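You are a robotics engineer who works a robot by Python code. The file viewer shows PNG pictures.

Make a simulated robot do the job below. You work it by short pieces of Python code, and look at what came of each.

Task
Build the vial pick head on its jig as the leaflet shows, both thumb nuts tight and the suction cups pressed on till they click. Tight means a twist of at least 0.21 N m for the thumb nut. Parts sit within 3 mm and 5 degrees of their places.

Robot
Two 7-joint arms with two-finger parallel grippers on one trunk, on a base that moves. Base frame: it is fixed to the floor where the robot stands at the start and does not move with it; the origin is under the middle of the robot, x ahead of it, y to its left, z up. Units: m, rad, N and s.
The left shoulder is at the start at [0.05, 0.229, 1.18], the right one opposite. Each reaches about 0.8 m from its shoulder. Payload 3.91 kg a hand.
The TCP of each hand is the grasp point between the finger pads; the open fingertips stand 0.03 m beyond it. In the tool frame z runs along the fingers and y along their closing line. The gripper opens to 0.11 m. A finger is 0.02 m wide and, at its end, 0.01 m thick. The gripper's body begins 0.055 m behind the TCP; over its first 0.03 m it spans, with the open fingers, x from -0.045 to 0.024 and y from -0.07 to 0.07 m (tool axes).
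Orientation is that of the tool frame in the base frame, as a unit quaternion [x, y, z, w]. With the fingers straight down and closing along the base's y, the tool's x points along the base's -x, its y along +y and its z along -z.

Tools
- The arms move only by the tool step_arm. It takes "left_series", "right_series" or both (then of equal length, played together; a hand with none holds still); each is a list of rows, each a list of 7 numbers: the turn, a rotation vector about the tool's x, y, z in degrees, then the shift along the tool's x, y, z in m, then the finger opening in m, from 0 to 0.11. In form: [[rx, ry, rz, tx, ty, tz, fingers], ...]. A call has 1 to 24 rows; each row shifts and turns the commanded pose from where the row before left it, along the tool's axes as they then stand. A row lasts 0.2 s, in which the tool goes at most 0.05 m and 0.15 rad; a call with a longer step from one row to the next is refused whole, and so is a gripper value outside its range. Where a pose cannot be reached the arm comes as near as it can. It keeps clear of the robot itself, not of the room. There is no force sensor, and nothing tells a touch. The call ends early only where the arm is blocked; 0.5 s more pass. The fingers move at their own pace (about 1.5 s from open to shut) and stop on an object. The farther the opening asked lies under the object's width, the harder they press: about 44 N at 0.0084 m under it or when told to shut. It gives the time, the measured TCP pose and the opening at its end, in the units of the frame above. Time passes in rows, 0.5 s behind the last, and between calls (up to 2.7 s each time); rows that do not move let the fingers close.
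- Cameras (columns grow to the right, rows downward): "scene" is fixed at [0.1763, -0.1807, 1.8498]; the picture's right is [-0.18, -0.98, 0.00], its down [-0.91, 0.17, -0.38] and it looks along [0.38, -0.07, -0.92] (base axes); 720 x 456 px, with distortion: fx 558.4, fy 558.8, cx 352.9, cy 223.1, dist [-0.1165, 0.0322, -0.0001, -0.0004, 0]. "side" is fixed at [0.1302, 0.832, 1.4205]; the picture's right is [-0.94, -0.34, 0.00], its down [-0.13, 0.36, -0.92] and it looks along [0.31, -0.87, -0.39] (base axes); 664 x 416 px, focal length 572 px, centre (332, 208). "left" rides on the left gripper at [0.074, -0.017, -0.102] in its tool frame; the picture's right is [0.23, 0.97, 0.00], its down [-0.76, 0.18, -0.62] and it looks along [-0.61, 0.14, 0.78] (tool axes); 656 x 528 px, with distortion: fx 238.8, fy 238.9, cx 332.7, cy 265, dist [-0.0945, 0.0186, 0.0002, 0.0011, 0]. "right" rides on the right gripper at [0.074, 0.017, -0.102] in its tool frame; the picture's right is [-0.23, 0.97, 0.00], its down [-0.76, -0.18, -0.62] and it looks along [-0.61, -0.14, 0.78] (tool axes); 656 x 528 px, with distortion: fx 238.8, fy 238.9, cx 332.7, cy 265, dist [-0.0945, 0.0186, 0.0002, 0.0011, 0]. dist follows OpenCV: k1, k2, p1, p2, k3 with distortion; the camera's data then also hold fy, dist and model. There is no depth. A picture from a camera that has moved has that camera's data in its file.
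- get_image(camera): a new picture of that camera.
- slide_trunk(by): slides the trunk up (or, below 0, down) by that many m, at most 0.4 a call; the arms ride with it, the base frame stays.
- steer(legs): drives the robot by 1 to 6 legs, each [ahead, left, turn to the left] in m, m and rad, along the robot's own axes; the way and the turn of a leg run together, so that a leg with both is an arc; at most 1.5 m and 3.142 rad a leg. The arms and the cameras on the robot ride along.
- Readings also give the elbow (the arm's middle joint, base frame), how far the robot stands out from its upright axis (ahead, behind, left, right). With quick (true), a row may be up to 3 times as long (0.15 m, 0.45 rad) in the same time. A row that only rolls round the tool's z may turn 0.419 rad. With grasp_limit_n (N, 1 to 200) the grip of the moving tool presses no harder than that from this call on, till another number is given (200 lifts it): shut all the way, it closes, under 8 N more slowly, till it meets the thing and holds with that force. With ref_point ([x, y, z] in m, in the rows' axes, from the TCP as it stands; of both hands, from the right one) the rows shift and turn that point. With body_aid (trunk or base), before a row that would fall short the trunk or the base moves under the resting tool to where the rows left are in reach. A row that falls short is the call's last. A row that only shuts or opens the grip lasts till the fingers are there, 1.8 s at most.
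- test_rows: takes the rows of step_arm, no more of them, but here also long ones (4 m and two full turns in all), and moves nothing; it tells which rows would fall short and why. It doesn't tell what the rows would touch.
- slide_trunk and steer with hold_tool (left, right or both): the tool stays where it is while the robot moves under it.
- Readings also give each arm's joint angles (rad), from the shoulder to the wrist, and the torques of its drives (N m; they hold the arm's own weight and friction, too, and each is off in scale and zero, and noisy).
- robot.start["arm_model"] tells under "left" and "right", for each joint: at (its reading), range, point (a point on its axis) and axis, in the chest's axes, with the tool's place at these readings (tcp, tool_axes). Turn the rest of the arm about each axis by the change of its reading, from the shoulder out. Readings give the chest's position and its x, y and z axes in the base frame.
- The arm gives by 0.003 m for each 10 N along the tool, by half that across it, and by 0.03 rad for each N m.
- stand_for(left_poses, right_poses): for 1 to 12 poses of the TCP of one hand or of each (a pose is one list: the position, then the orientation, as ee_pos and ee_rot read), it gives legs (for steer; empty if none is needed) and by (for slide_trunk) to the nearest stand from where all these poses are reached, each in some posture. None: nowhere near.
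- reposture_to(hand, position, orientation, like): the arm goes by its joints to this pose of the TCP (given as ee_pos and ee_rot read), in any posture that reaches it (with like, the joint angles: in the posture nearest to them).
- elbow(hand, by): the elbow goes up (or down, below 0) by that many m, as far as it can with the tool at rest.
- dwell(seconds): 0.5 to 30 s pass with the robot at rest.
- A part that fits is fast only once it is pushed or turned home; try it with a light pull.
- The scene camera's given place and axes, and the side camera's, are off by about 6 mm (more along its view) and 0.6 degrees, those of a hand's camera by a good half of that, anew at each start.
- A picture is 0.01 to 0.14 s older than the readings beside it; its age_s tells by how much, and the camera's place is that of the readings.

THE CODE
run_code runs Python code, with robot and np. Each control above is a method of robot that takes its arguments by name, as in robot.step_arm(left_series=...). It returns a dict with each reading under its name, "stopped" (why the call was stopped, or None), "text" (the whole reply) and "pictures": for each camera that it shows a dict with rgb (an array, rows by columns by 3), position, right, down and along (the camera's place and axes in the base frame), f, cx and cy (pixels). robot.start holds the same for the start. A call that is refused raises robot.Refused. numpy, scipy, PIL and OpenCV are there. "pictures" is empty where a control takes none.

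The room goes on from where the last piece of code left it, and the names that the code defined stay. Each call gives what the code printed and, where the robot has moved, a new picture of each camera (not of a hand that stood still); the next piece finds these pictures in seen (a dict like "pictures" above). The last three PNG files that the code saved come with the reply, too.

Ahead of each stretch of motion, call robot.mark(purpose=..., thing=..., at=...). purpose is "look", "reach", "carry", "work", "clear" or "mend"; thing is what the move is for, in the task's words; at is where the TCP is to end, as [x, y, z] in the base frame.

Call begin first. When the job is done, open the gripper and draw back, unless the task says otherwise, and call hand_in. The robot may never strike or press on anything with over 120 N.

Request:
begin()

```text
The code runs in /workdir/runs/start0.
time: 0.0
left_ee_pos: [0.4081, 0.0802, 1.2142]
left_ee_rot: [-0.001, 1.0, 0.0, 0.0]
left_finger_gap: 0.1099
left_joint angles: [2.007, 0.452, -1.412, 1.628, -1.14, 1.878, -1.864]
left_joint torques: [12.2, -0.27, 6.82, -2.34, 0.15, -0.04, 0.03]
left_elbow: [0.3091, 0.3467, 1.3039]
right_ee_pos: [0.3143, -0.1597, 1.1282]
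right_ee_rot: [0.0, 1.0, 0.0, 0.0]
right_finger_gap: 0.11
right_joint angles: [1.546, 0.749, -1.005, 2.224, -1.23, 2.011, -1.595]
right_joint torques: [9.94, -0.13, 4.68, -1.46, 0.03, -0.02, -0.03]
right_elbow: [0.2887, -0.4312, 1.1849]
trunk travel left (down, up): [-0.4, 0.103]
robot x, y, heading: [0.0006, 0.0039, 0.006]
stands out: [0.454, 0.295, 0.41, 0.498]
chest position: [0.0003, -0.0008, 1.1799]
chest axes: [[1.0, 0.0, 0.0], [0.0, 1.0, 0.0], [0.0, 0.0, 1.0]]
at 0 s; pictures: scene, right, left, side
```

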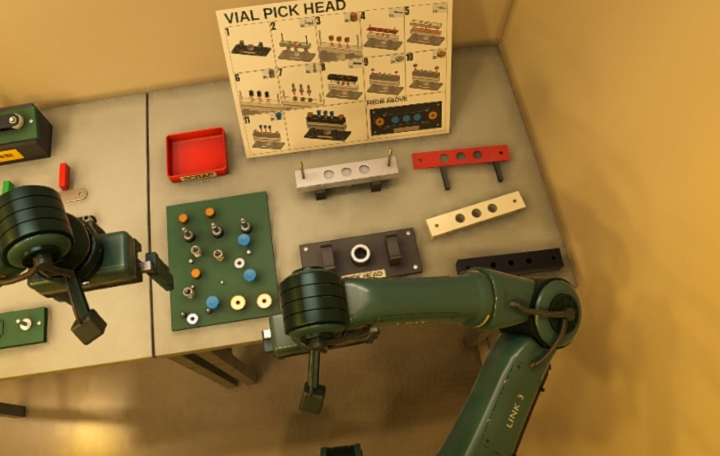

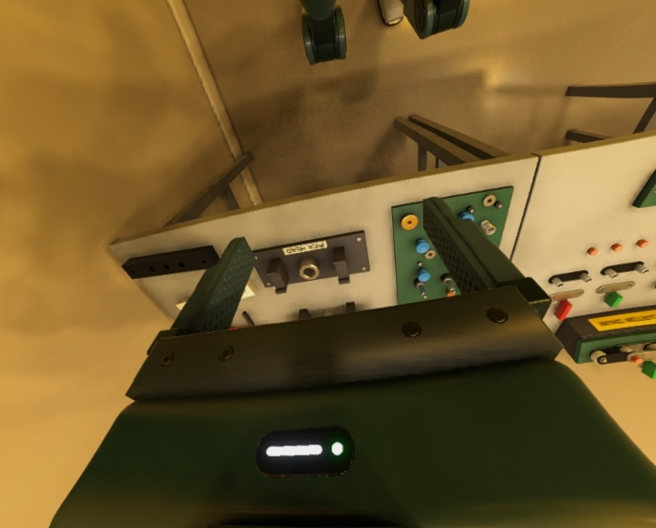

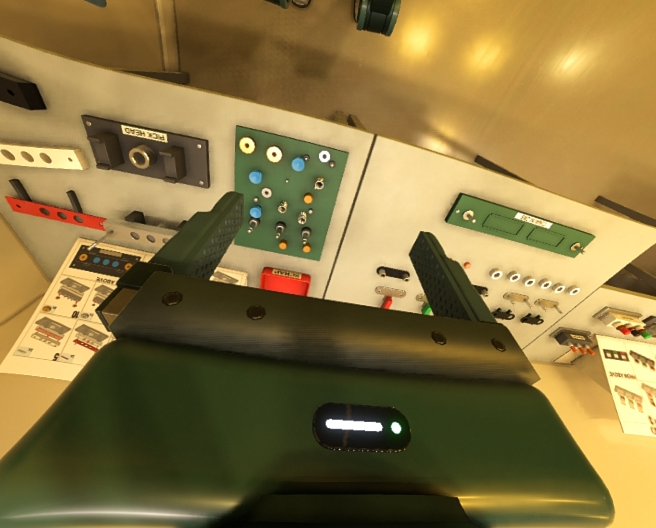

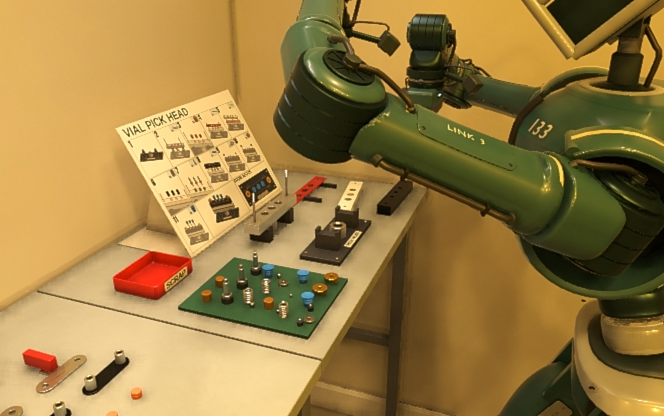

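```python
from PIL import Image
import cv2
print(robot.start.keys())
P=robot.start['pictures']
for k,v in P.items():
    print(k,{a:(b if a!='rgb' else b.shape) for a,b in v.items()})
def crop(img,box,s,name):
    im=Image.fromarray(img).crop(box)
    im=im.resize((int(im.width*s),int(im.height*s)),Image.LANCZOS); im.save(name)
crop(P['scene']['rgb'],(210,0,460,165),6,'a.png')
crop(P['scene']['rgb'],(155,120,585,340),3.5,'b.png')
crop(P['side']['rgb'],(100,80,420,350),4.5,'c.png')
print(robot.start['arm_model'])
```

```text
dict_keys(['stopped', 'text', 'time', 'left_ee_pos', 'left_ee_rot', 'left_finger_gap', 'left_joint angles', 'left_joint torques', 'left_elbow', 'right_ee_pos', 'right_ee_rot', 'right_finger_gap', 'right_joint angles', 'right_joint torques', 'right_elbow', 'trunk travel left (down, up)', 'robot x, y, heading', 'stands out', 'chest position', 'chest axes', 'pictures', 'arm_model'])
scene {'position': array([ 0.1763, -0.1807,  1.8498]), 'right': array([-0.184 , -0.9829,  0.    ]), 'down': array([-0.9086,  0.1701, -0.3815]), 'along': array([ 0.375 , -0.0702, -0.9243]), 'f': 558.4, 'cx': 352.9, 'cy': 223.1, 'fy': 558.8, 'dist': array([-1.165e-01,  3.220e-02, -1.000e-04, -4.000e-04,  0.000e+00]), 'model': 'radial', 'age_s': 0.092, 'rgb': (456, 720, 3)}
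right {'position': array([ 0.2393, -0.1419,  1.2307]), 'right': array([ 2.274e-01,  9.739e-01, -7.000e-04]), 'down': array([ 0.7617, -0.1774,  0.6231]), 'along': array([ 0.6067, -0.1423, -0.7821]), 'f': 238.8, 'cx': 332.7, 'cy': 265.0, 'fy': 238.9, 'dist': array([-0.0945,  0.0186,  0.0002,  0.0011,  0.    ]), 'model': 'radial', 'age_s': 0.025, 'rgb': (528, 656, 3)}
left {'position': array([0.3361, 0.0634, 1.3145]), 'right': array([-0.2297,  0.9733, -0.0013]), 'down': array([0.7608, 0.1804, 0.6234]), 'along': array([ 0.607 ,  0.1422, -0.7819]), 'f': 238.8, 'cx': 332.7, 'cy': 265.0, 'fy': 238.9, 'dist': array([-0.0945,  0.0186,  0.0002,  0.0011,  0.    ]), 'model': 'radial', 'age_s': 0.047, 'rgb': (528, 656, 3)}
side {'position': array([0.1302, 0.832 , 1.4205]), 'right': array([-0.9419, -0.336 ,  0.    ]), 'down': array([-0.1295,  0.3631, -0.9227]), 'along': array([ 0.31  , -0.8691, -0.3855]), 'f': 571.5, 'cx': 332.0, 'cy': 208.0, 'age_s': 0.094, 'rgb': (416, 664, 3)}
{'left': {'at': [2.00661, 0.45187, -1.4118, 1.62857, -1.14022, 1.87763, -1.86331], 'range': [[-1.15192, 2.96706], [-0.40143, 2.56563], [-2.56563, 2.56563], [0.03491, 2.51327], [-2.86234, 2.86234], [-2.00713, 2.00713], [-3.00197, 3.00197]], 'point': [[0.05, 0.1646, 0.0], [0.05, 0.229, 0.0], [0.1258, 0.2696, 0.0353], [0.3093, 0.3466, 0.1242], [0.3525, 0.2667, 0.1613], [0.4089, 0.0807, 0.2231], [0.4089, 0.0806, 0.1681]], 'axis': [[0.0, -1.0, 0.0], [-0.4221, 0.0, 0.9066], [-0.8156, -0.4366, -0.3797], [0.4794, -0.1424, -0.866], [-0.2764, 0.9121, -0.3029], [0.957, 0.29, 0.0001], [-0.0003, 0.0008, 1.0]], 'slides': [False, False, False, False, False, False, False], 'tcp': [0.4089, 0.0805, 0.0331], 'tool_axes': [[-1.0, -0.0017, -0.0003], [-0.0017, 1.0, -0.0008], [0.0003, -0.0008, -1.0]]}, 'right': {'at': [1.54584, 0.74892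, -1.00461, 2.22372, -1.23046, 2.00992, -1.59541], 'range': [[-1.15192, 2.96706], [-0.40143, 2.56563], [-2.56563, 2.56563], [0.03491, 2.51327], [-2.86234, 2.86234], [-2.00713, 2.00713], [-3.00197, 3.00197]], 'point': [[0.05, -0.1646, 0.0], [0.05, -0.229, 0.0], [0.1181, -0.2923, -0.0017], [0.2887, -0.4277, 0.0048], [0.3096, -0.3442, 0.0517], [0.3141, -0.1596, 0.1385], [0.3142, -0.1596, 0.0835]], 'axis': [[0.0, -1.0, 0.0], [-0.0249, 0.0, -0.9997], [0.7322, -0.6808, -0.0183], [-0.3441, -0.3929, 0.8528], [0.022, 0.9046, 0.4257], [-0.9997, 0.0246, -0.0006], [0.0007, 0.0005, -1.0]], 'slides': [False, False, False, False, False, False, False], 'tcp': [0.3142, -0.1595, -0.0515], 'tool_axes': [[-1.0, 0.0, -0.0007], [0.0, 1.0, 0.0005], [0.0007, 0.0005, -1.0]]}}
at 0 s; pictures: a.png, b.png, c.png
```

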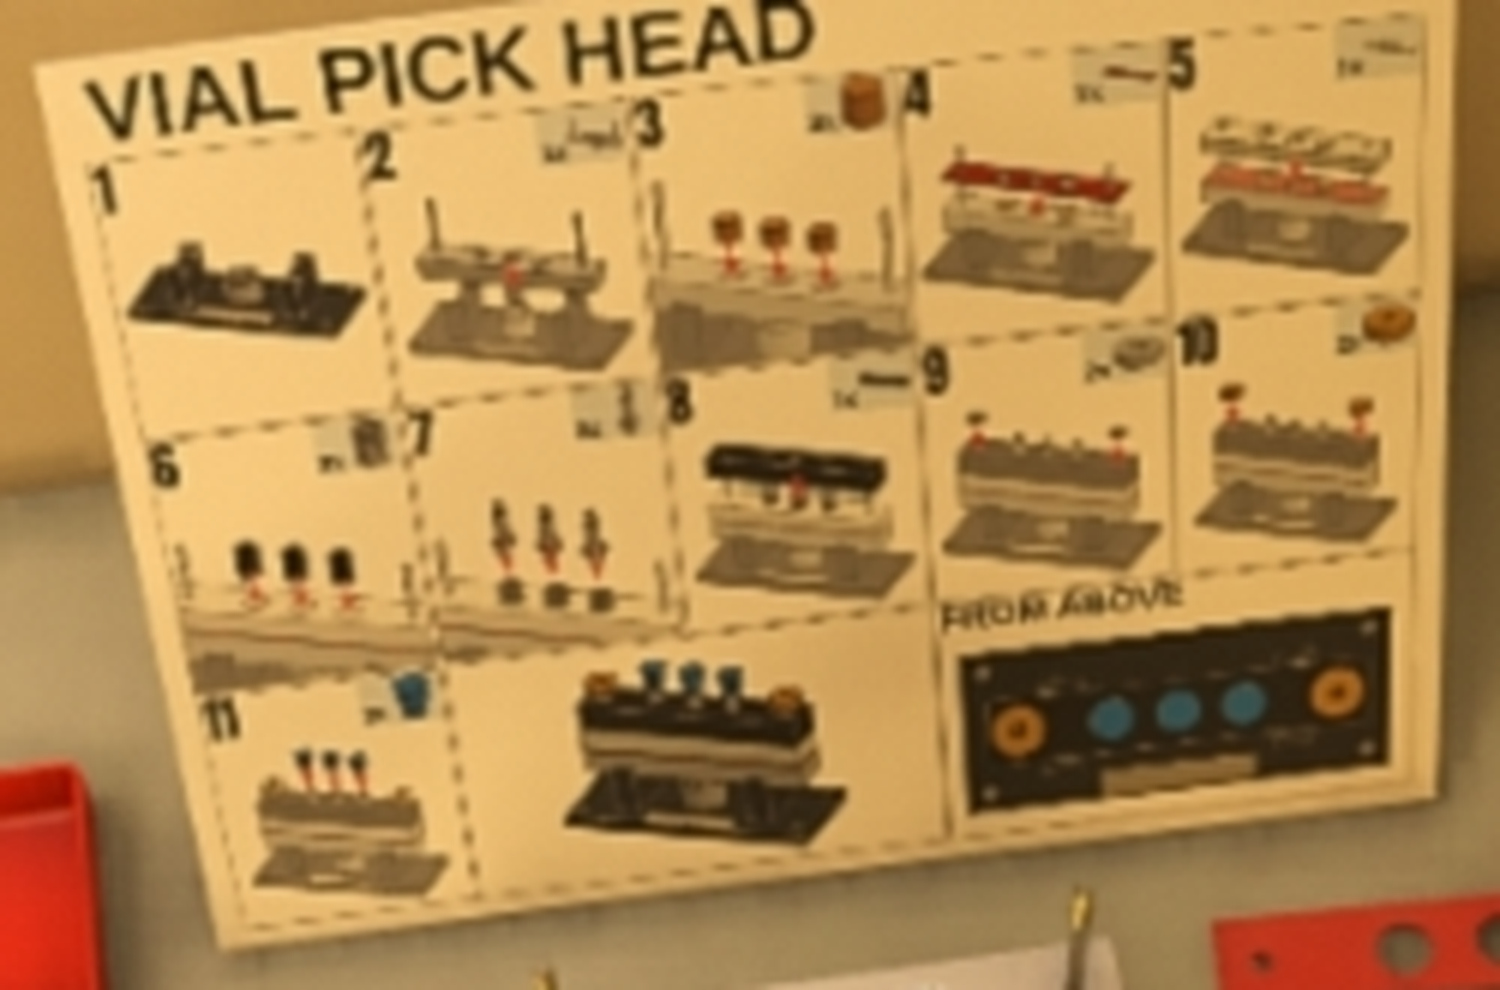

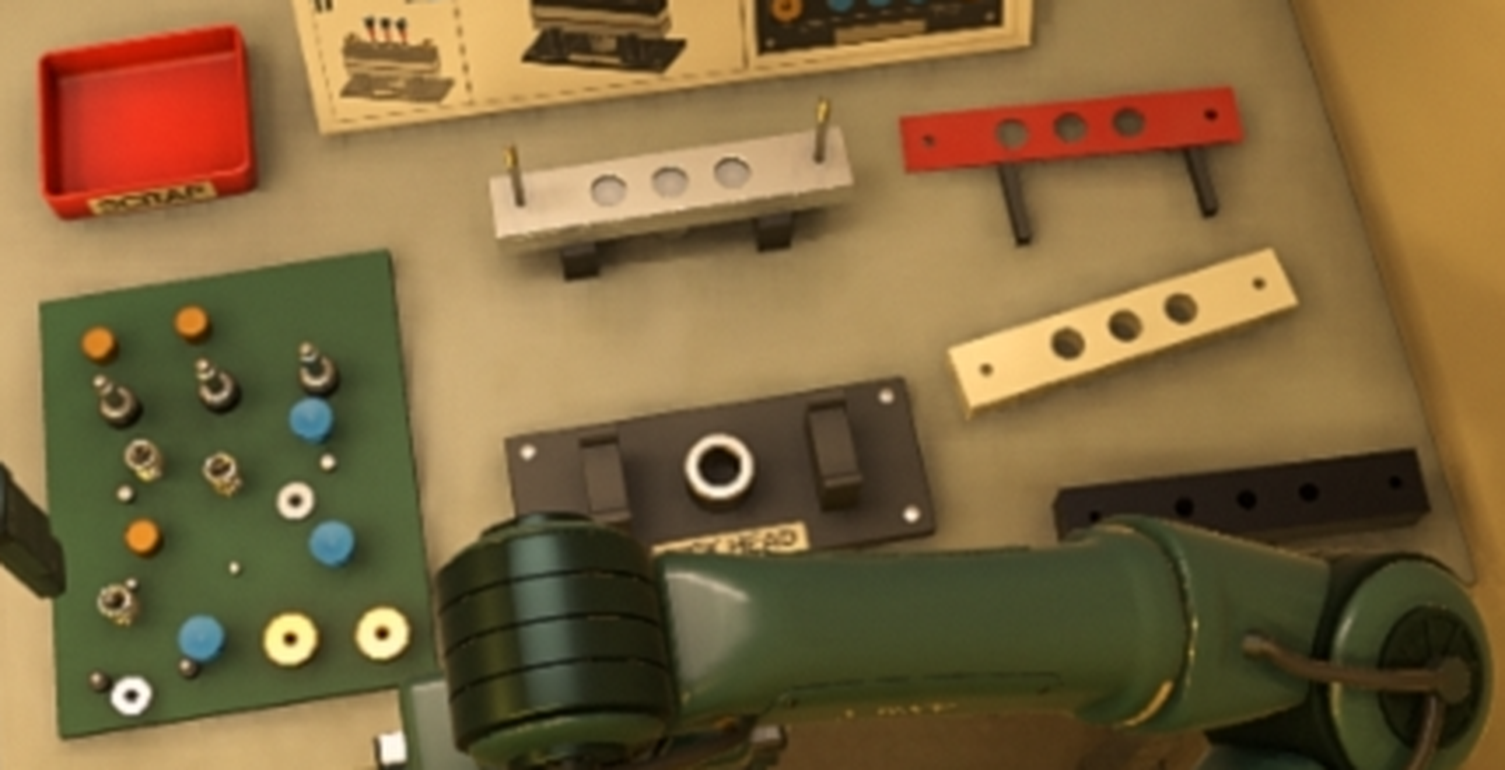

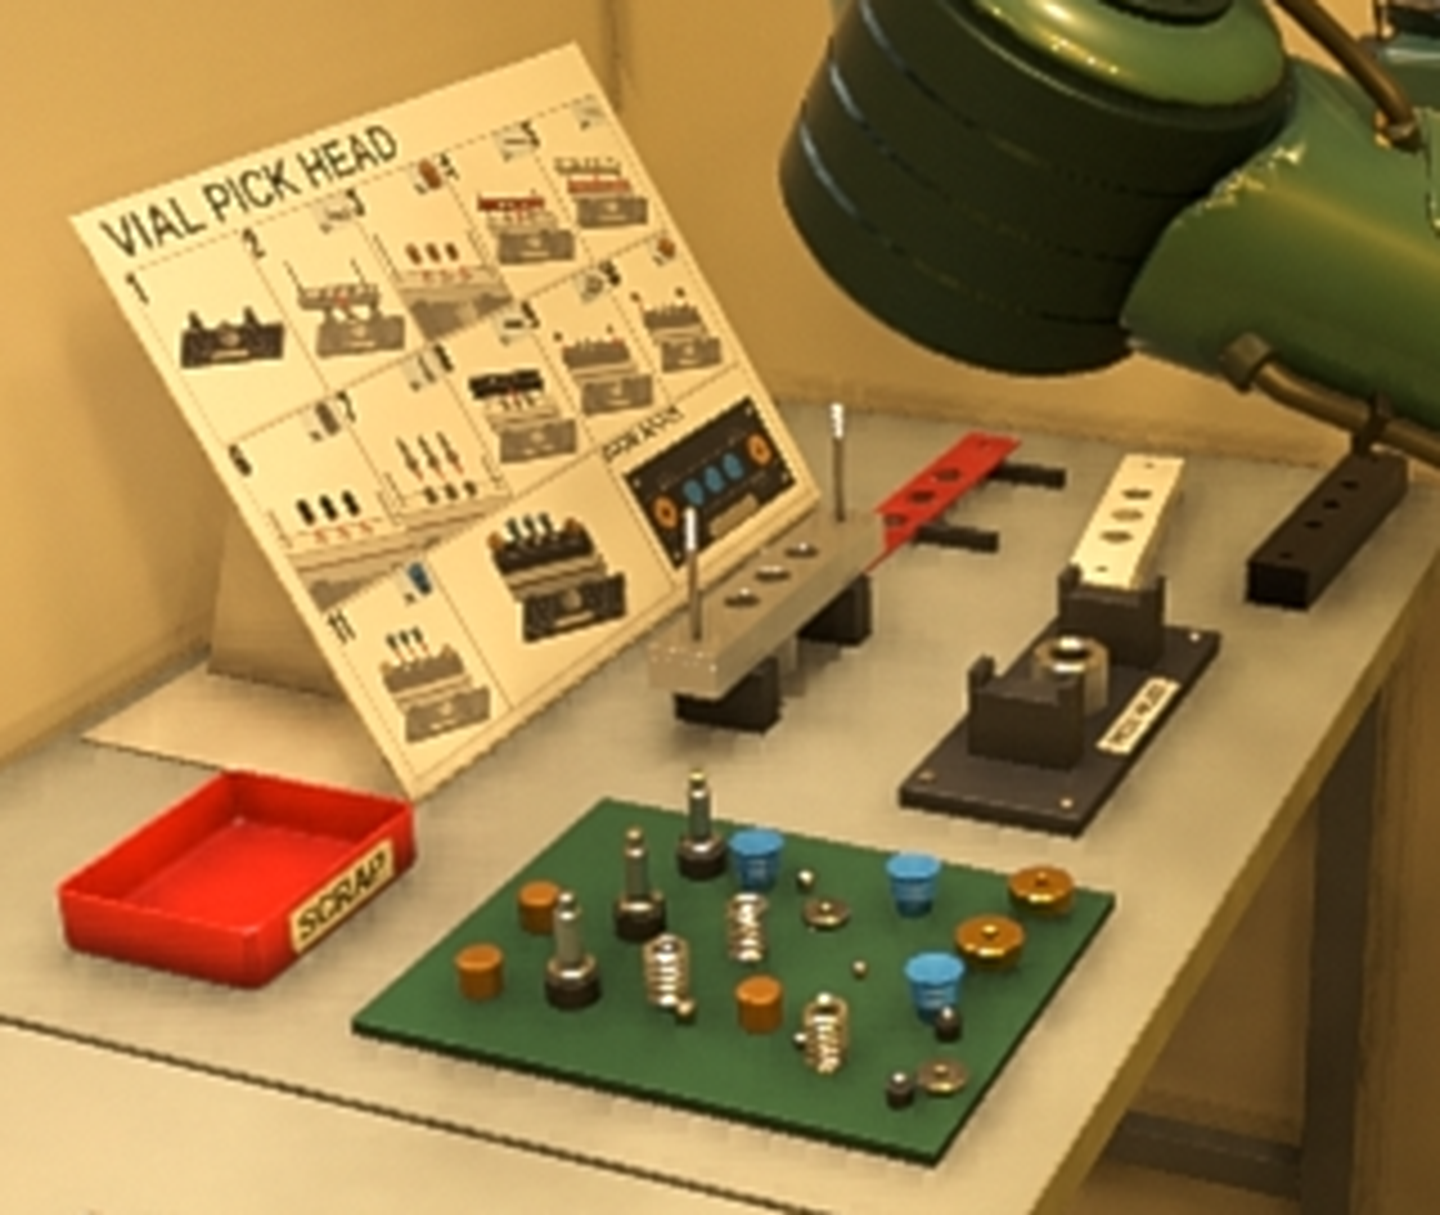

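```python
r=robot.get_image(camera='scene')
print(r.keys()); print(r['text'])
a=r['pictures']['scene']['rgb'].astype(float); b=P['scene']['rgb'].astype(float)
print(np.abs(a-b).mean())
crop(P['left']['rgb'],(0,70,380,320),4,'a.png')
crop(P['right']['rgb'],(100,170,540,340),3.5,'b.png')
crop(P['scene']['rgb'],(160,185,290,335),8,'c.png')
```

```text
dict_keys(['stopped', 'text', 'taken', 'pictures'])
taken
0.799090318388564
at 0 s; pictures: a.png, b.png, c.png
```

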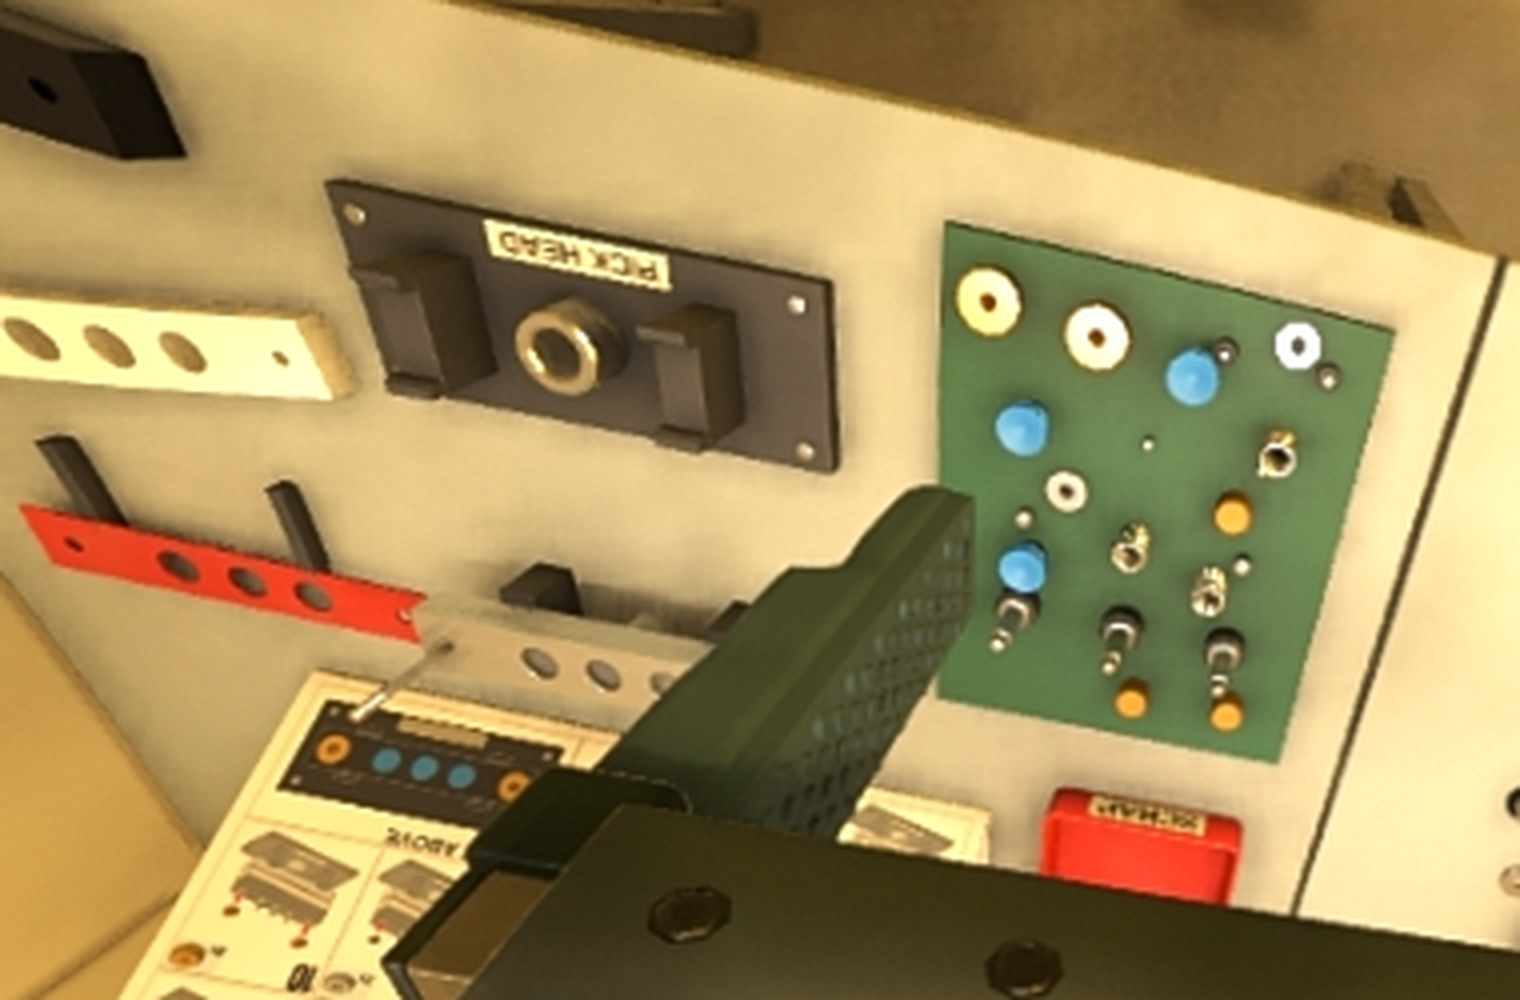

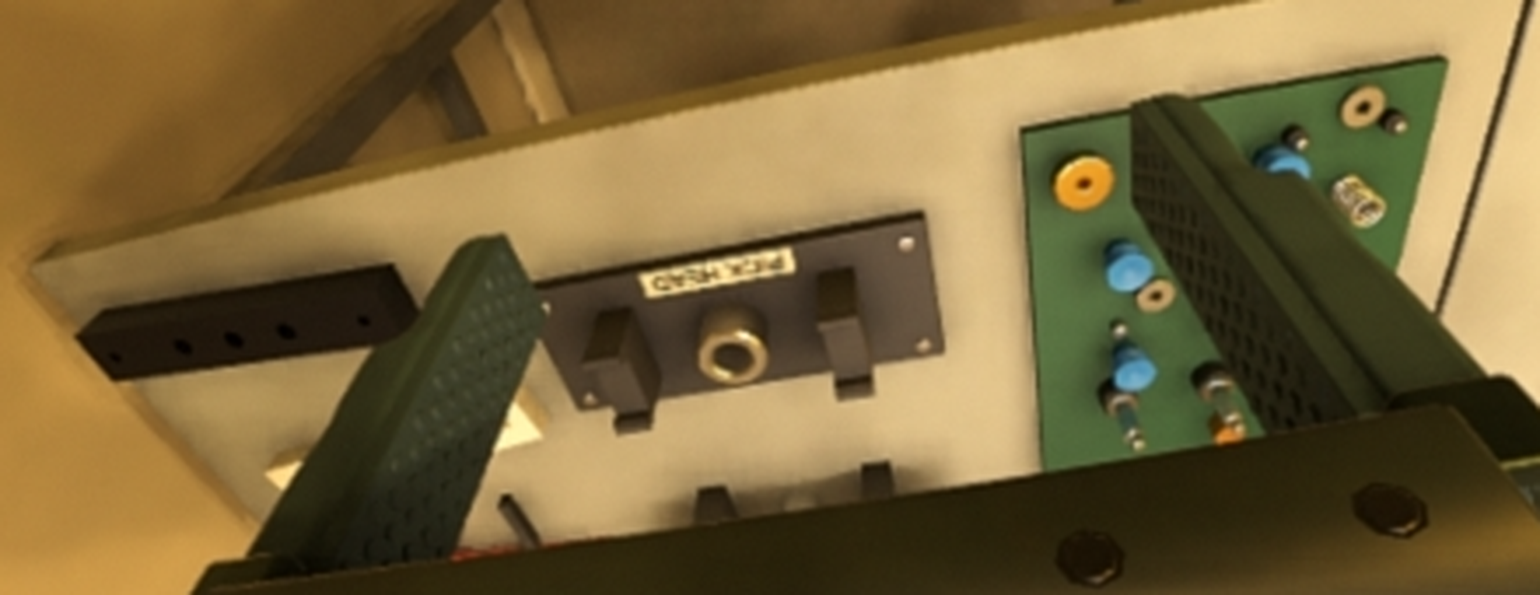

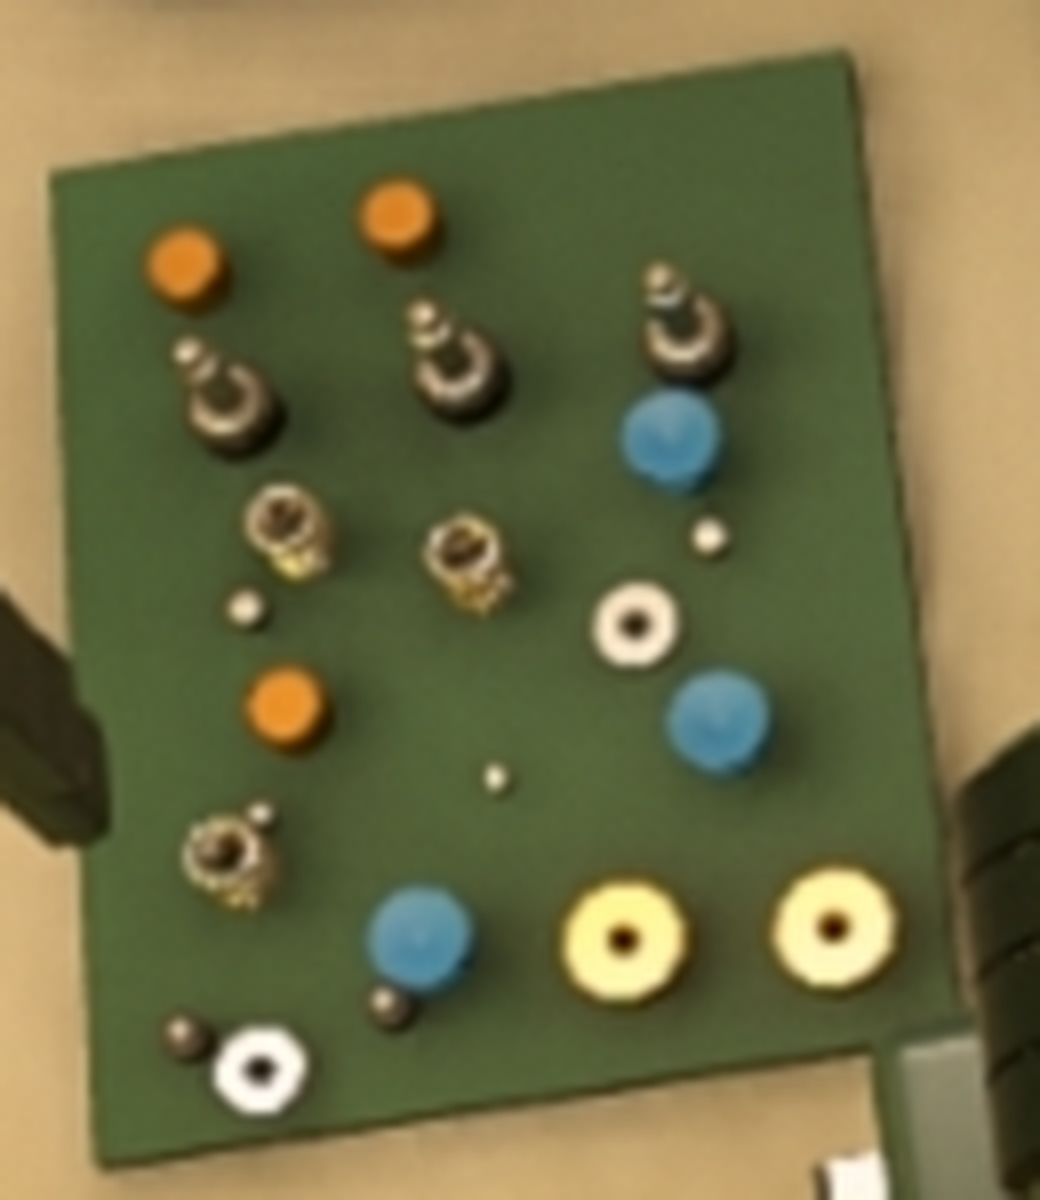

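```python
from scipy.spatial.transform import Rotation as Rot
from scipy.optimize import least_squares
np.set_printoptions(precision=4,suppress=True,linewidth=160)
def camR(c):
    M=np.array([c['right'],c['down'],c['along']],float).T
    U,_,Vt=np.linalg.svd(M); return U@Vt
def mk(c):
    return dict(p=np.array(c['position'],float),R=camR(c),f=c['f'],fy=c.get('fy',c['f']),cx=c['cx'],cy=c['cy'],dist=np.array(c.get('dist',np.zeros(5)),float),rgb=c.get('rgb'))
def proj(c,X):
    X=np.atleast_2d(X); q=(X-c['p'])@c['R']; x=q[:,0]/q[:,2]; y=q[:,1]/q[:,2]
    k1,k2,p1,p2,k3=c['dist']; r2=x*x+y*y; d=1+k1*r2+k2*r2*r2+k3*r2**3
    xd=x*d+2*p1*x*y+p2*(r2+2*x*x); yd=y*d+p1*(r2+2*y*y)+2*p2*x*y
    return np.stack([c['f']*xd+c['cx'],c['fy']*yd+c['cy']],1)
def ray(c,uv):
    xd=(uv[0]-c['cx'])/c['f']; yd=(uv[1]-c['cy'])/c['fy']; x,y=xd,yd
    k1,k2,p1,p2,k3=c['dist']
    for i in range(40):
        r2=x*x+y*y; d=1+k1*r2+k2*r2*r2+k3*r2**3
        x=(xd-2*p1*x*y-p2*(r2+2*x*x))/d; y=(yd-p1*(r2+2*y*y)-2*p2*x*y)/d
    v=c['R']@np.array([x,y,1.]); return v/np.linalg.norm(v)
def onz(c,uv,z):
    v=ray(c,uv); return c['p']+v*(z-c['p'][2])/v[2]
def tri(obs):
    A=np.zeros((3,3));b=np.zeros(3)
    for c,uv in obs:
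        v=ray(c,uv); M=np.eye(3)-np.outer(v,v); A+=M;b+=M@c['p']
    X=np.linalg.solve(A,b)
    return X,[ (proj(c,X)[0]-uv).round(1) for c,uv in obs]
C0={k:mk(v) for k,v in P.items()}
sc8=lambda x,y:('scene',(160+x/8,185+y/8))
sc35=lambda x,y:('scene',(155+x/3.5,120+y/3.5))
lf=lambda x,y:('left',(x/4,70+y/4))
rt=lambda x,y:('right',(100+x/3.5,170+y/3.5))
sd=lambda x,y:('side',(100+x/4.5,80+y/4.5))
F={
'mat_fl':[sc8(50,172),lf(1280,763),sd(355,1018)],
'mat_fr':[sc8(848,48),lf(940,698),sd(607,798)],
'mat_nl':[sc8(102,1163),lf(1396,331),sd(935,1152),rt(1446,60)],
'mat_nr':[lf(946,222),sd(1113,895),rt(1021,130)],
'fil1':[sc8(184,262),lf(1226,716),sd(479,957)],
'fil2':[sc8(396,213),lf(1131,702),sd(540,893)],
'fil3':[sc8(286,705),lf(1233,514),sd(759,988)],
'pl1':[sc8(187,351),lf(1219,689),sd(567,897)],
'pl2':[sc8(421,314),lf(1109,667),sd(634,833)],
'pl3':[sc8(659,276),lf(998,645),sd(698,776),rt(1137,443)],
'sp1':[sc8(282,520),lf(1208,599),sd(667,945)],
'sp2':[sc8(462,549),lf(1129,555),sd(747,903)],
'sp3':[sc8(222,852),lf(1277,459),sd(826,1004),rt(1367,208)],
'cup1':[sc8(670,434),lf(1022,569),sd(757,840),rt(1134,372)],
'cup2':[sc8(718,717),lf(1021,429),sd(914,864),rt(1129,270)],
'cup3':[sc8(420,936),lf(1192,378),sd(935,966)],
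'w1':[sc8(635,624),lf(1066,491),sd(826,909),rt(1155,296)],
'w2':[sc8(260,1069),lf(1298,346),sd(942,1073),rt(1362,106)],
'nut1':[sc8(624,940),lf(1097,338),sd(990,933)],
'nut2':[sc8(834,928),lf(988,301),sd(1042,882),rt(1084,183)],
'j_fl':[sc35(528,452),lf(805,451),sd(926,775),rt(923,345)],
'j_fr':[sc35(886,396),rt(589,399)],
'j_nr':[sc35(911,513),lf(354,214),sd(1196,636),rt(545,307)],
'j_nl':[lf(796,303),sd(1067,802),rt(906,243)],
'j_ring':[sc35(719,467),lf(558,350),sd(1071,653),rt(733,357)],
'studR_top':[sc35(823,102),lf(354,716),sd(837,405)],
'studR_bot':[sc35(819,159),lf(449,648),sd(840,519)],
'studL_top':[sc35(509,149),sd(691,510)],
'studL_bot':[sc35(519,204),sd(697,638)],
'pk_R':[sc35(732,172),lf(539,662),sd(801,550)],
'pk_M':[sc35(670,181),lf(602,674),sd(772,573)],
'pk_L':[sc35(608,190),sd(742,597)],
'g_R':[sc35(1211,115),lf(74,544),sd(985,443)],
'g_3':[sc35(1128,122),lf(178,566),sd(944,474)],
'g_2':[sc35(1070,127),lf(246,581),sd(921,497)],
'g_1':[sc35(1012,133),lf(314,596),sd(897,520)],
'g_L':[sc35(929,140),lf(405,614)],
'c_L':[sc35(986,370),lf(280,357),sd(1102,568)],
'c_1':[sc35(1067,343),lf(183,351),sd(1118,537)],
'c_2':[sc35(1124,326),lf(110,346),sd(1127,515)],
'c_3':[sc35(1180,308),lf(31,339),sd(1136,494)],
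'c_R':[sc35(1259,284),sd(1149,465)],
'b_L':[sc35(1095,516),lf(42,90),sd(1286,555),rt(364,321)],
'b_1':[sc35(1184,507),sd(1313,525),rt(285,331)],
'b_2':[sc35(1246,499),sd(1332,505),rt(234,339)],
'b_3':[sc35(1309,492),sd(1350,485),rt(183,346)],
'b_R':[sc35(1395,482),rt(115,357)],
}
for k,o in F.items():
    X,e=tri([(C0[c],np.array(uv)) for c,uv in o]); print(k,X,*e)
```

```text
mat_fl [0.6783 0.1046 0.8662] [-4.  0.] [-3.3 -0.7] [0.1 1. ]
mat_fr [ 0.6763 -0.0945  0.8653] [-3.2 -0.6] [-3.5 -1.2] [-0.5  1.2]
mat_nl [0.4299 0.109  0.8672] [-5.  1.] [-3.  -0.5] [ 0.1 -0.1] [-2.5  0.2]
mat_nr [ 0.4259 -0.0846  0.8686] [-1.2 -1. ] [-0.1  0.8] [0.9 0.9]
fil1 [0.642  0.0686 0.8806] [-3.6 -0.4] [-3.1 -0.7] [0.4 1.2]
fil2 [0.6447 0.0164 0.881 ] [-3.3 -0.3] [-3.1 -0.6] [0.2 1.2]
fil3 [0.526  0.0526 0.8808] [-3.5  0.1] [-3.5 -0.3] [0.4 1.3]
pl1 [0.6043 0.0615 0.9118] [-3.7 -0.2] [-3.4 -0.9] [0.1 1.1]
pl2 [0.6038 0.0065 0.9119] [-3.3 -0.5] [-3.3 -0.8] [0.1 1.2]
pl3 [ 0.602  -0.0471  0.9132] [-4.2 -0.1] [-2.8 -1. ] [-0.1  0.9] [-1.5  0.3]
sp1 [0.5684 0.048  0.8892] [-3.5 -0.2] [-3.4 -0.7] [0.3 1.2]
sp2 [0.5536 0.0069 0.8887] [-3.3 -0.1] [-3.5 -0.7] [0.  1.3]
sp3 [0.4894 0.069  0.892 ] [-4.6  0.7] [-2.7 -0.9] [0.6 0.8] [-2.1  1.2]
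cup1 [ 0.5721 -0.0423  0.8894] [-4.   0.3] [-2.6 -0.6] [0.2 1.2] [-1.6  0.7]
cup2 [ 0.5016 -0.0456  0.8897] [-3.9  0.6] [-2.6 -0.9] [-0.1  1. ] [-1.9  0.8]
cup3 [0.464  0.0248 0.8879] [-3.1  0.2] [-3.6 -0.8] [-0.2  1. ]
w1 [ 0.5341 -0.0267  0.8726] [-4.   0.1] [-2.4 -0.9] [-0.1  0.7] [-1.8  0.3]
w2 [0.4436 0.069  0.8726] [-4.3  0.9] [-2.4 -1. ] [-0.2  0.1] [-2.4  0.7]
nut1 [ 0.4579 -0.0191  0.8793] [-2.9 -0. ] [-3.6 -1.2] [-0.4  1.2]
nut2 [ 0.4515 -0.0644  0.881 ] [-3.9  0.3] [-2.6 -1.1] [-0.3  0.7] [-2.2  0.4]
j_fl [ 0.5398 -0.1533  0.8724] [-3.4 -0.6] [-2.5 -1.1] [0.  1.2] [-1.5  0.4]
j_fr [ 0.5367 -0.352   0.869 ] [-1.2 -0.7] [-1.2 -0.5]
j_nr [ 0.4688 -0.3488  0.8711] [-1.9 -0.5] [-2.9 -2. ] [-0.7  1.3] [-1.2  0.7]
j_nl [ 0.4699 -0.1478  0.8754] [-1.1 -1. ] [-0.6  0.3] [0.6 0.1]
j_ring [ 0.5034 -0.2503  0.8979] [-3.  -0.3] [-3.4 -0.9] [-0.5  1.5] [-1.5  0.1]
studR_top [ 0.662  -0.3355  0.98  ] [-2.2 -1.9] [-3.7 -1.4] [-0.   1.4]
studR_bot [ 0.6638 -0.3372  0.9151] [-2.3 -1.9] [-3.5 -1.7] [-0.2  1.3]
studL_top [ 0.663  -0.176   0.9811] [-0.8 -1.7] [1.4 0.7]
studL_bot [ 0.6646 -0.1763  0.9152] [-0.5 -1.2] [1.  0.5]
pk_R [ 0.6639 -0.2891  0.915 ] [-2.3 -1.5] [-3.4 -1. ] [0.1 1.6]
pk_M [ 0.6641 -0.2551  0.9155] [-2.4 -1.4] [-3.3 -0.8] [0.1 1.6]
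pk_L [ 0.6635 -0.2245  0.9172] [-0.6 -1.4] [1.2 0.6]
g_R [ 0.6711 -0.5728  0.877 ] [-1.9 -1.9] [-5.2 -1.9] [-0.3  1.5]
g_3 [ 0.678  -0.5258  0.8721] [-1.8 -2.1] [-3.6 -1.2] [0.4 1.5]
g_2 [ 0.6811 -0.4926  0.8694] [-1.7 -1.6] [-3.4 -1.4] [-0.2  1.2]
g_1 [ 0.684  -0.4587  0.8669] [-1.9 -1.3] [-3.9 -1.7] [-0.7  1.2]
g_L [ 0.6983 -0.4173  0.8479] [-0.8 -1.6] [-0.5 -1.5]
c_L [ 0.5394 -0.4068  0.8769] [-1.5 -1.1] [-4.  -1.8] [-0.5  1.3]
c_1 [ 0.5464 -0.4544  0.8765] [-1.3 -0.9] [-4.5 -2. ] [-0.7  1.2]
c_2 [ 0.5512 -0.488   0.8767] [-1.4 -1.4] [-4.8 -2.2] [-0.4  1.2]
c_3 [ 0.556  -0.5215  0.8771] [-1.3 -1.5] [-5.  -2.3] [-0.2  1.2]
c_R [ 0.5598 -0.5693  0.8808] [-0.5 -1.3] [0.9 0.3]
b_L [ 0.4455 -0.4418  0.8841] [-1.3 -0.7] [-5.7 -3.3] [-0.7  1.3] [-0.7  0.3]
b_1 [ 0.4398 -0.4893  0.8868] [-0.8 -0.4] [0.2 0.5] [-1.   0.5]
b_2 [ 0.4375 -0.5227  0.8871] [-0.7 -0.2] [0.1 0.5] [-1.1  0.4]
b_3 [ 0.4349 -0.5569  0.8873] [-0.7 -0.3] [0.1 0.6] [-1.1  0.5]
b_R [ 0.4324 -0.6065  0.8841] [-0.3 -0.4] [-0.4 -0.3]
at 0 s; pictures: none, as the robot has not moved
```

```python
def adj(c,d):
    c2=dict(c); c2['p']=c['p']+c['R']@d[:3]; c2['R']=c['R']@Rot.from_rotvec(d[3:6]).as_matrix(); return c2
names=['scene','side','left','right']
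sig={'scene':[.006,.006,.009,.0105,.0105,.0105],'side':[.006,.006,.009,.0105,.0105,.0105],'left':[.0035,.0035,.005,.006,.006,.006],'right':[.0035,.0035,.005,.006,.006,.006]}
keys=list(F)
X0=np.array([tri([(C0[c],np.array(uv)) for c,uv in F[k]])[0] for k in keys])
def res(x):
    cs={n:adj(C0[n],x[6*i:6*i+6]) for i,n in enumerate(names)}
    r=[x[6*i:6*i+6]/np.array(sig[n]) for i,n in enumerate(names)]
    X=x[24:].reshape(-1,3)
    for j,k in enumerate(keys):
        for c,uv in F[k]: r.append((proj(cs[c],X[j])[0]-uv)/0.35)
    D=dict(zip(keys,X))
    for grp in (['mat_fl','mat_fr','mat_nl','mat_nr'],['j_fl','j_fr','j_nr','j_nl'],['fil1','fil2','fil3'],['pl1','pl2','pl3'],['cup1','cup2','cup3'],['w1','w2'],['nut1','nut2'],['c_L','c_1','c_2','c_3','c_R'],['b_L','b_1','b_2','b_3','b_R']):
        z=np.array([D[g][2] for g in grp]); r.append((z-z.mean())/0.0003)
    return np.concatenate(r)
s=least_squares(res,np.r_[np.zeros(24),X0.ravel()],loss='soft_l1',x_scale=0.01)
print(s.x[:24].reshape(4,6))
C1={n:adj(C0[n],s.x[6*i:6*i+6]) for i,n in enumerate(names)}
X1=dict(zip(keys,s.x[24:].reshape(-1,3)))
for k in keys: print(k,X1[k],*[(proj(C1[c],X1[k])[0]-uv).round(1) for c,uv in F[k]])
crop(P['side']['rgb'],(235,160,420,270),8,'a.png')
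crop(P['scene']['rgb'],(400,130,575,285),8,'b.png')
crop(P['left']['rgb'],(0,130,175,260),8,'c.png')
```

```text
[[-0.0085 -0.0034 -0.0095 -0.004  -0.0003 -0.0049]
 [-0.0003 -0.0001  0.0041 -0.0025  0.     -0.0036]
 [-0.0002 -0.001  -0.0005  0.0017 -0.0046  0.0021]
 [-0.0007 -0.0005  0.001  -0.0004  0.0023 -0.0014]]
mat_fl [0.6752 0.1083 0.8678] [0.  0.2] [-0.4 -0.2] [-0.4  0.1]
mat_fr [ 0.673  -0.0899  0.8677] [-0.2  0.1] [-0.5 -0.4] [-0.7 -0.1]
mat_nl [0.4282 0.1119 0.8677] [-0.5 -0.1] [-0.2  0.1] [ 0.  -0.1] [-0.1 -0.6]
mat_nr [ 0.4251 -0.0853  0.8676] [-0.2 -0. ] [0.4 0.1] [0.5 0.4]
fil1 [0.6385 0.0729 0.8833] [-0.  -0.1] [0.1 0. ] [ 0.1 -0.1]
fil2 [0.6414 0.0207 0.8833] [0.2 0.1] [0.1 0.2] [-0.  0.]
fil3 [0.5232 0.0569 0.8833] [-0. -0.] [-0.1  0.4] [0.4 0.3]
pl1 [0.6011 0.0658 0.9141] [0.  0.1] [ 0.  -0.1] [-0.2 -0.1]
pl2 [0.6007 0.011  0.9141] [ 0.2 -0. ] [0.1 0. ] [0. 0.]
pl3 [ 0.6    -0.0441  0.9141] [0.  0.1] [-0.1 -0.1] [-0.2 -0.1] [0.1 0. ]
sp1 [0.5653 0.0523 0.8918] [-0.1 -0.1] [-0.   0.1] [0.2 0.1]
sp2 [0.5505 0.0114 0.8915] [-0.   0.1] [-0.1  0.1] [0. 0.]
sp3 [0.4879 0.0719 0.8927] [-0. -0.] [-0.  -0.1] [0.3 0.3] [0.1 0.7]
cup1 [ 0.57   -0.0393  0.8907] [0.1 0.3] [0.  0.3] [0.2 0.1] [0.1 0.4]
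cup2 [ 0.4997 -0.0427  0.8908] [0.1 0.3] [0.1 0.1] [-0.   0.1] [-0.   0.3]
cup3 [0.4613 0.0293 0.8908] [ 0.1 -0. ] [ 0.1 -0. ] [-0.   0.1]
w1 [ 0.5322 -0.0238  0.8735] [ 0.1 -0.1] [ 0.2 -0.1] [-0.1 -0.1] [-0.1 -0.2]
w2 [0.442  0.0718 0.8734] [ 0.1 -0.1] [ 0.4 -0.3] [-0.3 -0.3] [-0.1 -0. ]
nut1 [ 0.4552 -0.0144  0.8825] [-0.1 -0.2] [-0.  -0.3] [-0.1  0. ]
nut2 [ 0.4497 -0.0615  0.8825] [-0.1 -0.2] [ 0.1 -0.1] [-0.1 -0.2] [-0.1 -0.2]
j_fl [ 0.5376 -0.15    0.8741] [-0.  -0.4] [ 0.1 -0. ] [ 0.3 -0. ] [ 0. -0.]
j_fr [ 0.534  -0.3457  0.8741] [ 0.2 -0.1] [ 0.2 -0.2]
j_nr [ 0.4665 -0.3441  0.8741] [-0.   0.1] [ 0.3 -0.2] [-0.1 -0.2] [-0.2  0.3]
j_nl [ 0.4692 -0.1487  0.8741] [0.1 0. ] [-0.2 -0.4] [-0.1 -0.3]
j_ring [ 0.5012 -0.2464  0.9   ] [-0.2  0.2] [-0.5  0.4] [-0.1  0.1] [-0.1 -0.2]
studR_top [ 0.6591 -0.3298  0.9819] [ 0.1 -0.1] [ 0.2 -0. ] [ 0.2 -0.1]
studR_bot [ 0.6608 -0.3318  0.917 ] [-0.1 -0.3] [-0.  -0.5] [-0. -0.]
studL_top [ 0.6609 -0.1668  0.9823] [-0.1 -0.2] [0.2 0.1]
studL_bot [ 0.6621 -0.1671  0.917 ] [0.  0.1] [-0.1 -0. ]
pk_R [ 0.6607 -0.2836  0.9172] [-0. -0.] [-0.   0.2] [0.2 0.2]
pk_M [ 0.6609 -0.2496  0.9178] [0. 0.] [0.  0.3] [0.3 0.1]
pk_L [ 0.6614 -0.2155  0.9185] [-0.  -0.1] [0.1 0.1]
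g_R [ 0.6693 -0.5682  0.8776] [-0.2 -0.2] [-0.2 -0.2] [-0.1  0.3]
g_3 [ 0.6747 -0.5205  0.8741] [ 0.  -0.1] [0.1 0.1] [0.9 0. ]
g_2 [ 0.6783 -0.4873  0.8714] [0.1 0.1] [0.2 0.1] [ 0.1 -0.2]
g_1 [ 0.682  -0.4536  0.8682] [-0.1  0.1] [-0.2 -0.2] [-0.7  0. ]
g_L [ 0.6886 -0.4066  0.8625] [0.1 0.2] [0.  0.2]
c_L [ 0.5372 -0.4014  0.8789] [0. 0.] [-0.  -0.1] [-0.1  0.1]
c_1 [ 0.5441 -0.4487  0.8789] [-0.   0.3] [-0.1  0.1] [-0.3 -0.1]
c_2 [ 0.5489 -0.4825  0.8789] [-0.1 -0. ] [-0.1 -0. ] [-0. -0.]
c_3 [ 0.5538 -0.5166  0.879 ] [ 0.1 -0. ] [0.2 0. ] [ 0.2 -0.1]
c_R [ 0.5604 -0.5644  0.8789] [-0.1 -0.2] [0.4 0.2]
b_L [ 0.4437 -0.4368  0.8868] [-0.  0.] [-0. -0.] [-0.2 -0.1] [-0.  -0.1]
b_1 [ 0.4398 -0.4848  0.8868] [0.1 0. ] [ 0.1 -0. ] [0.2 0. ]
b_2 [ 0.4378 -0.5185  0.8868] [0.  0.1] [-0.1 -0. ] [0. 0.]
b_3 [ 0.4354 -0.553   0.8867] [-0.   0.1] [-0.1  0.1] [-0.1  0.1]
b_R [ 0.4323 -0.6009  0.8868] [-0. -0.] [-0.  -0.1]
at 0 s; pictures: a.png, b.png, c.png
```

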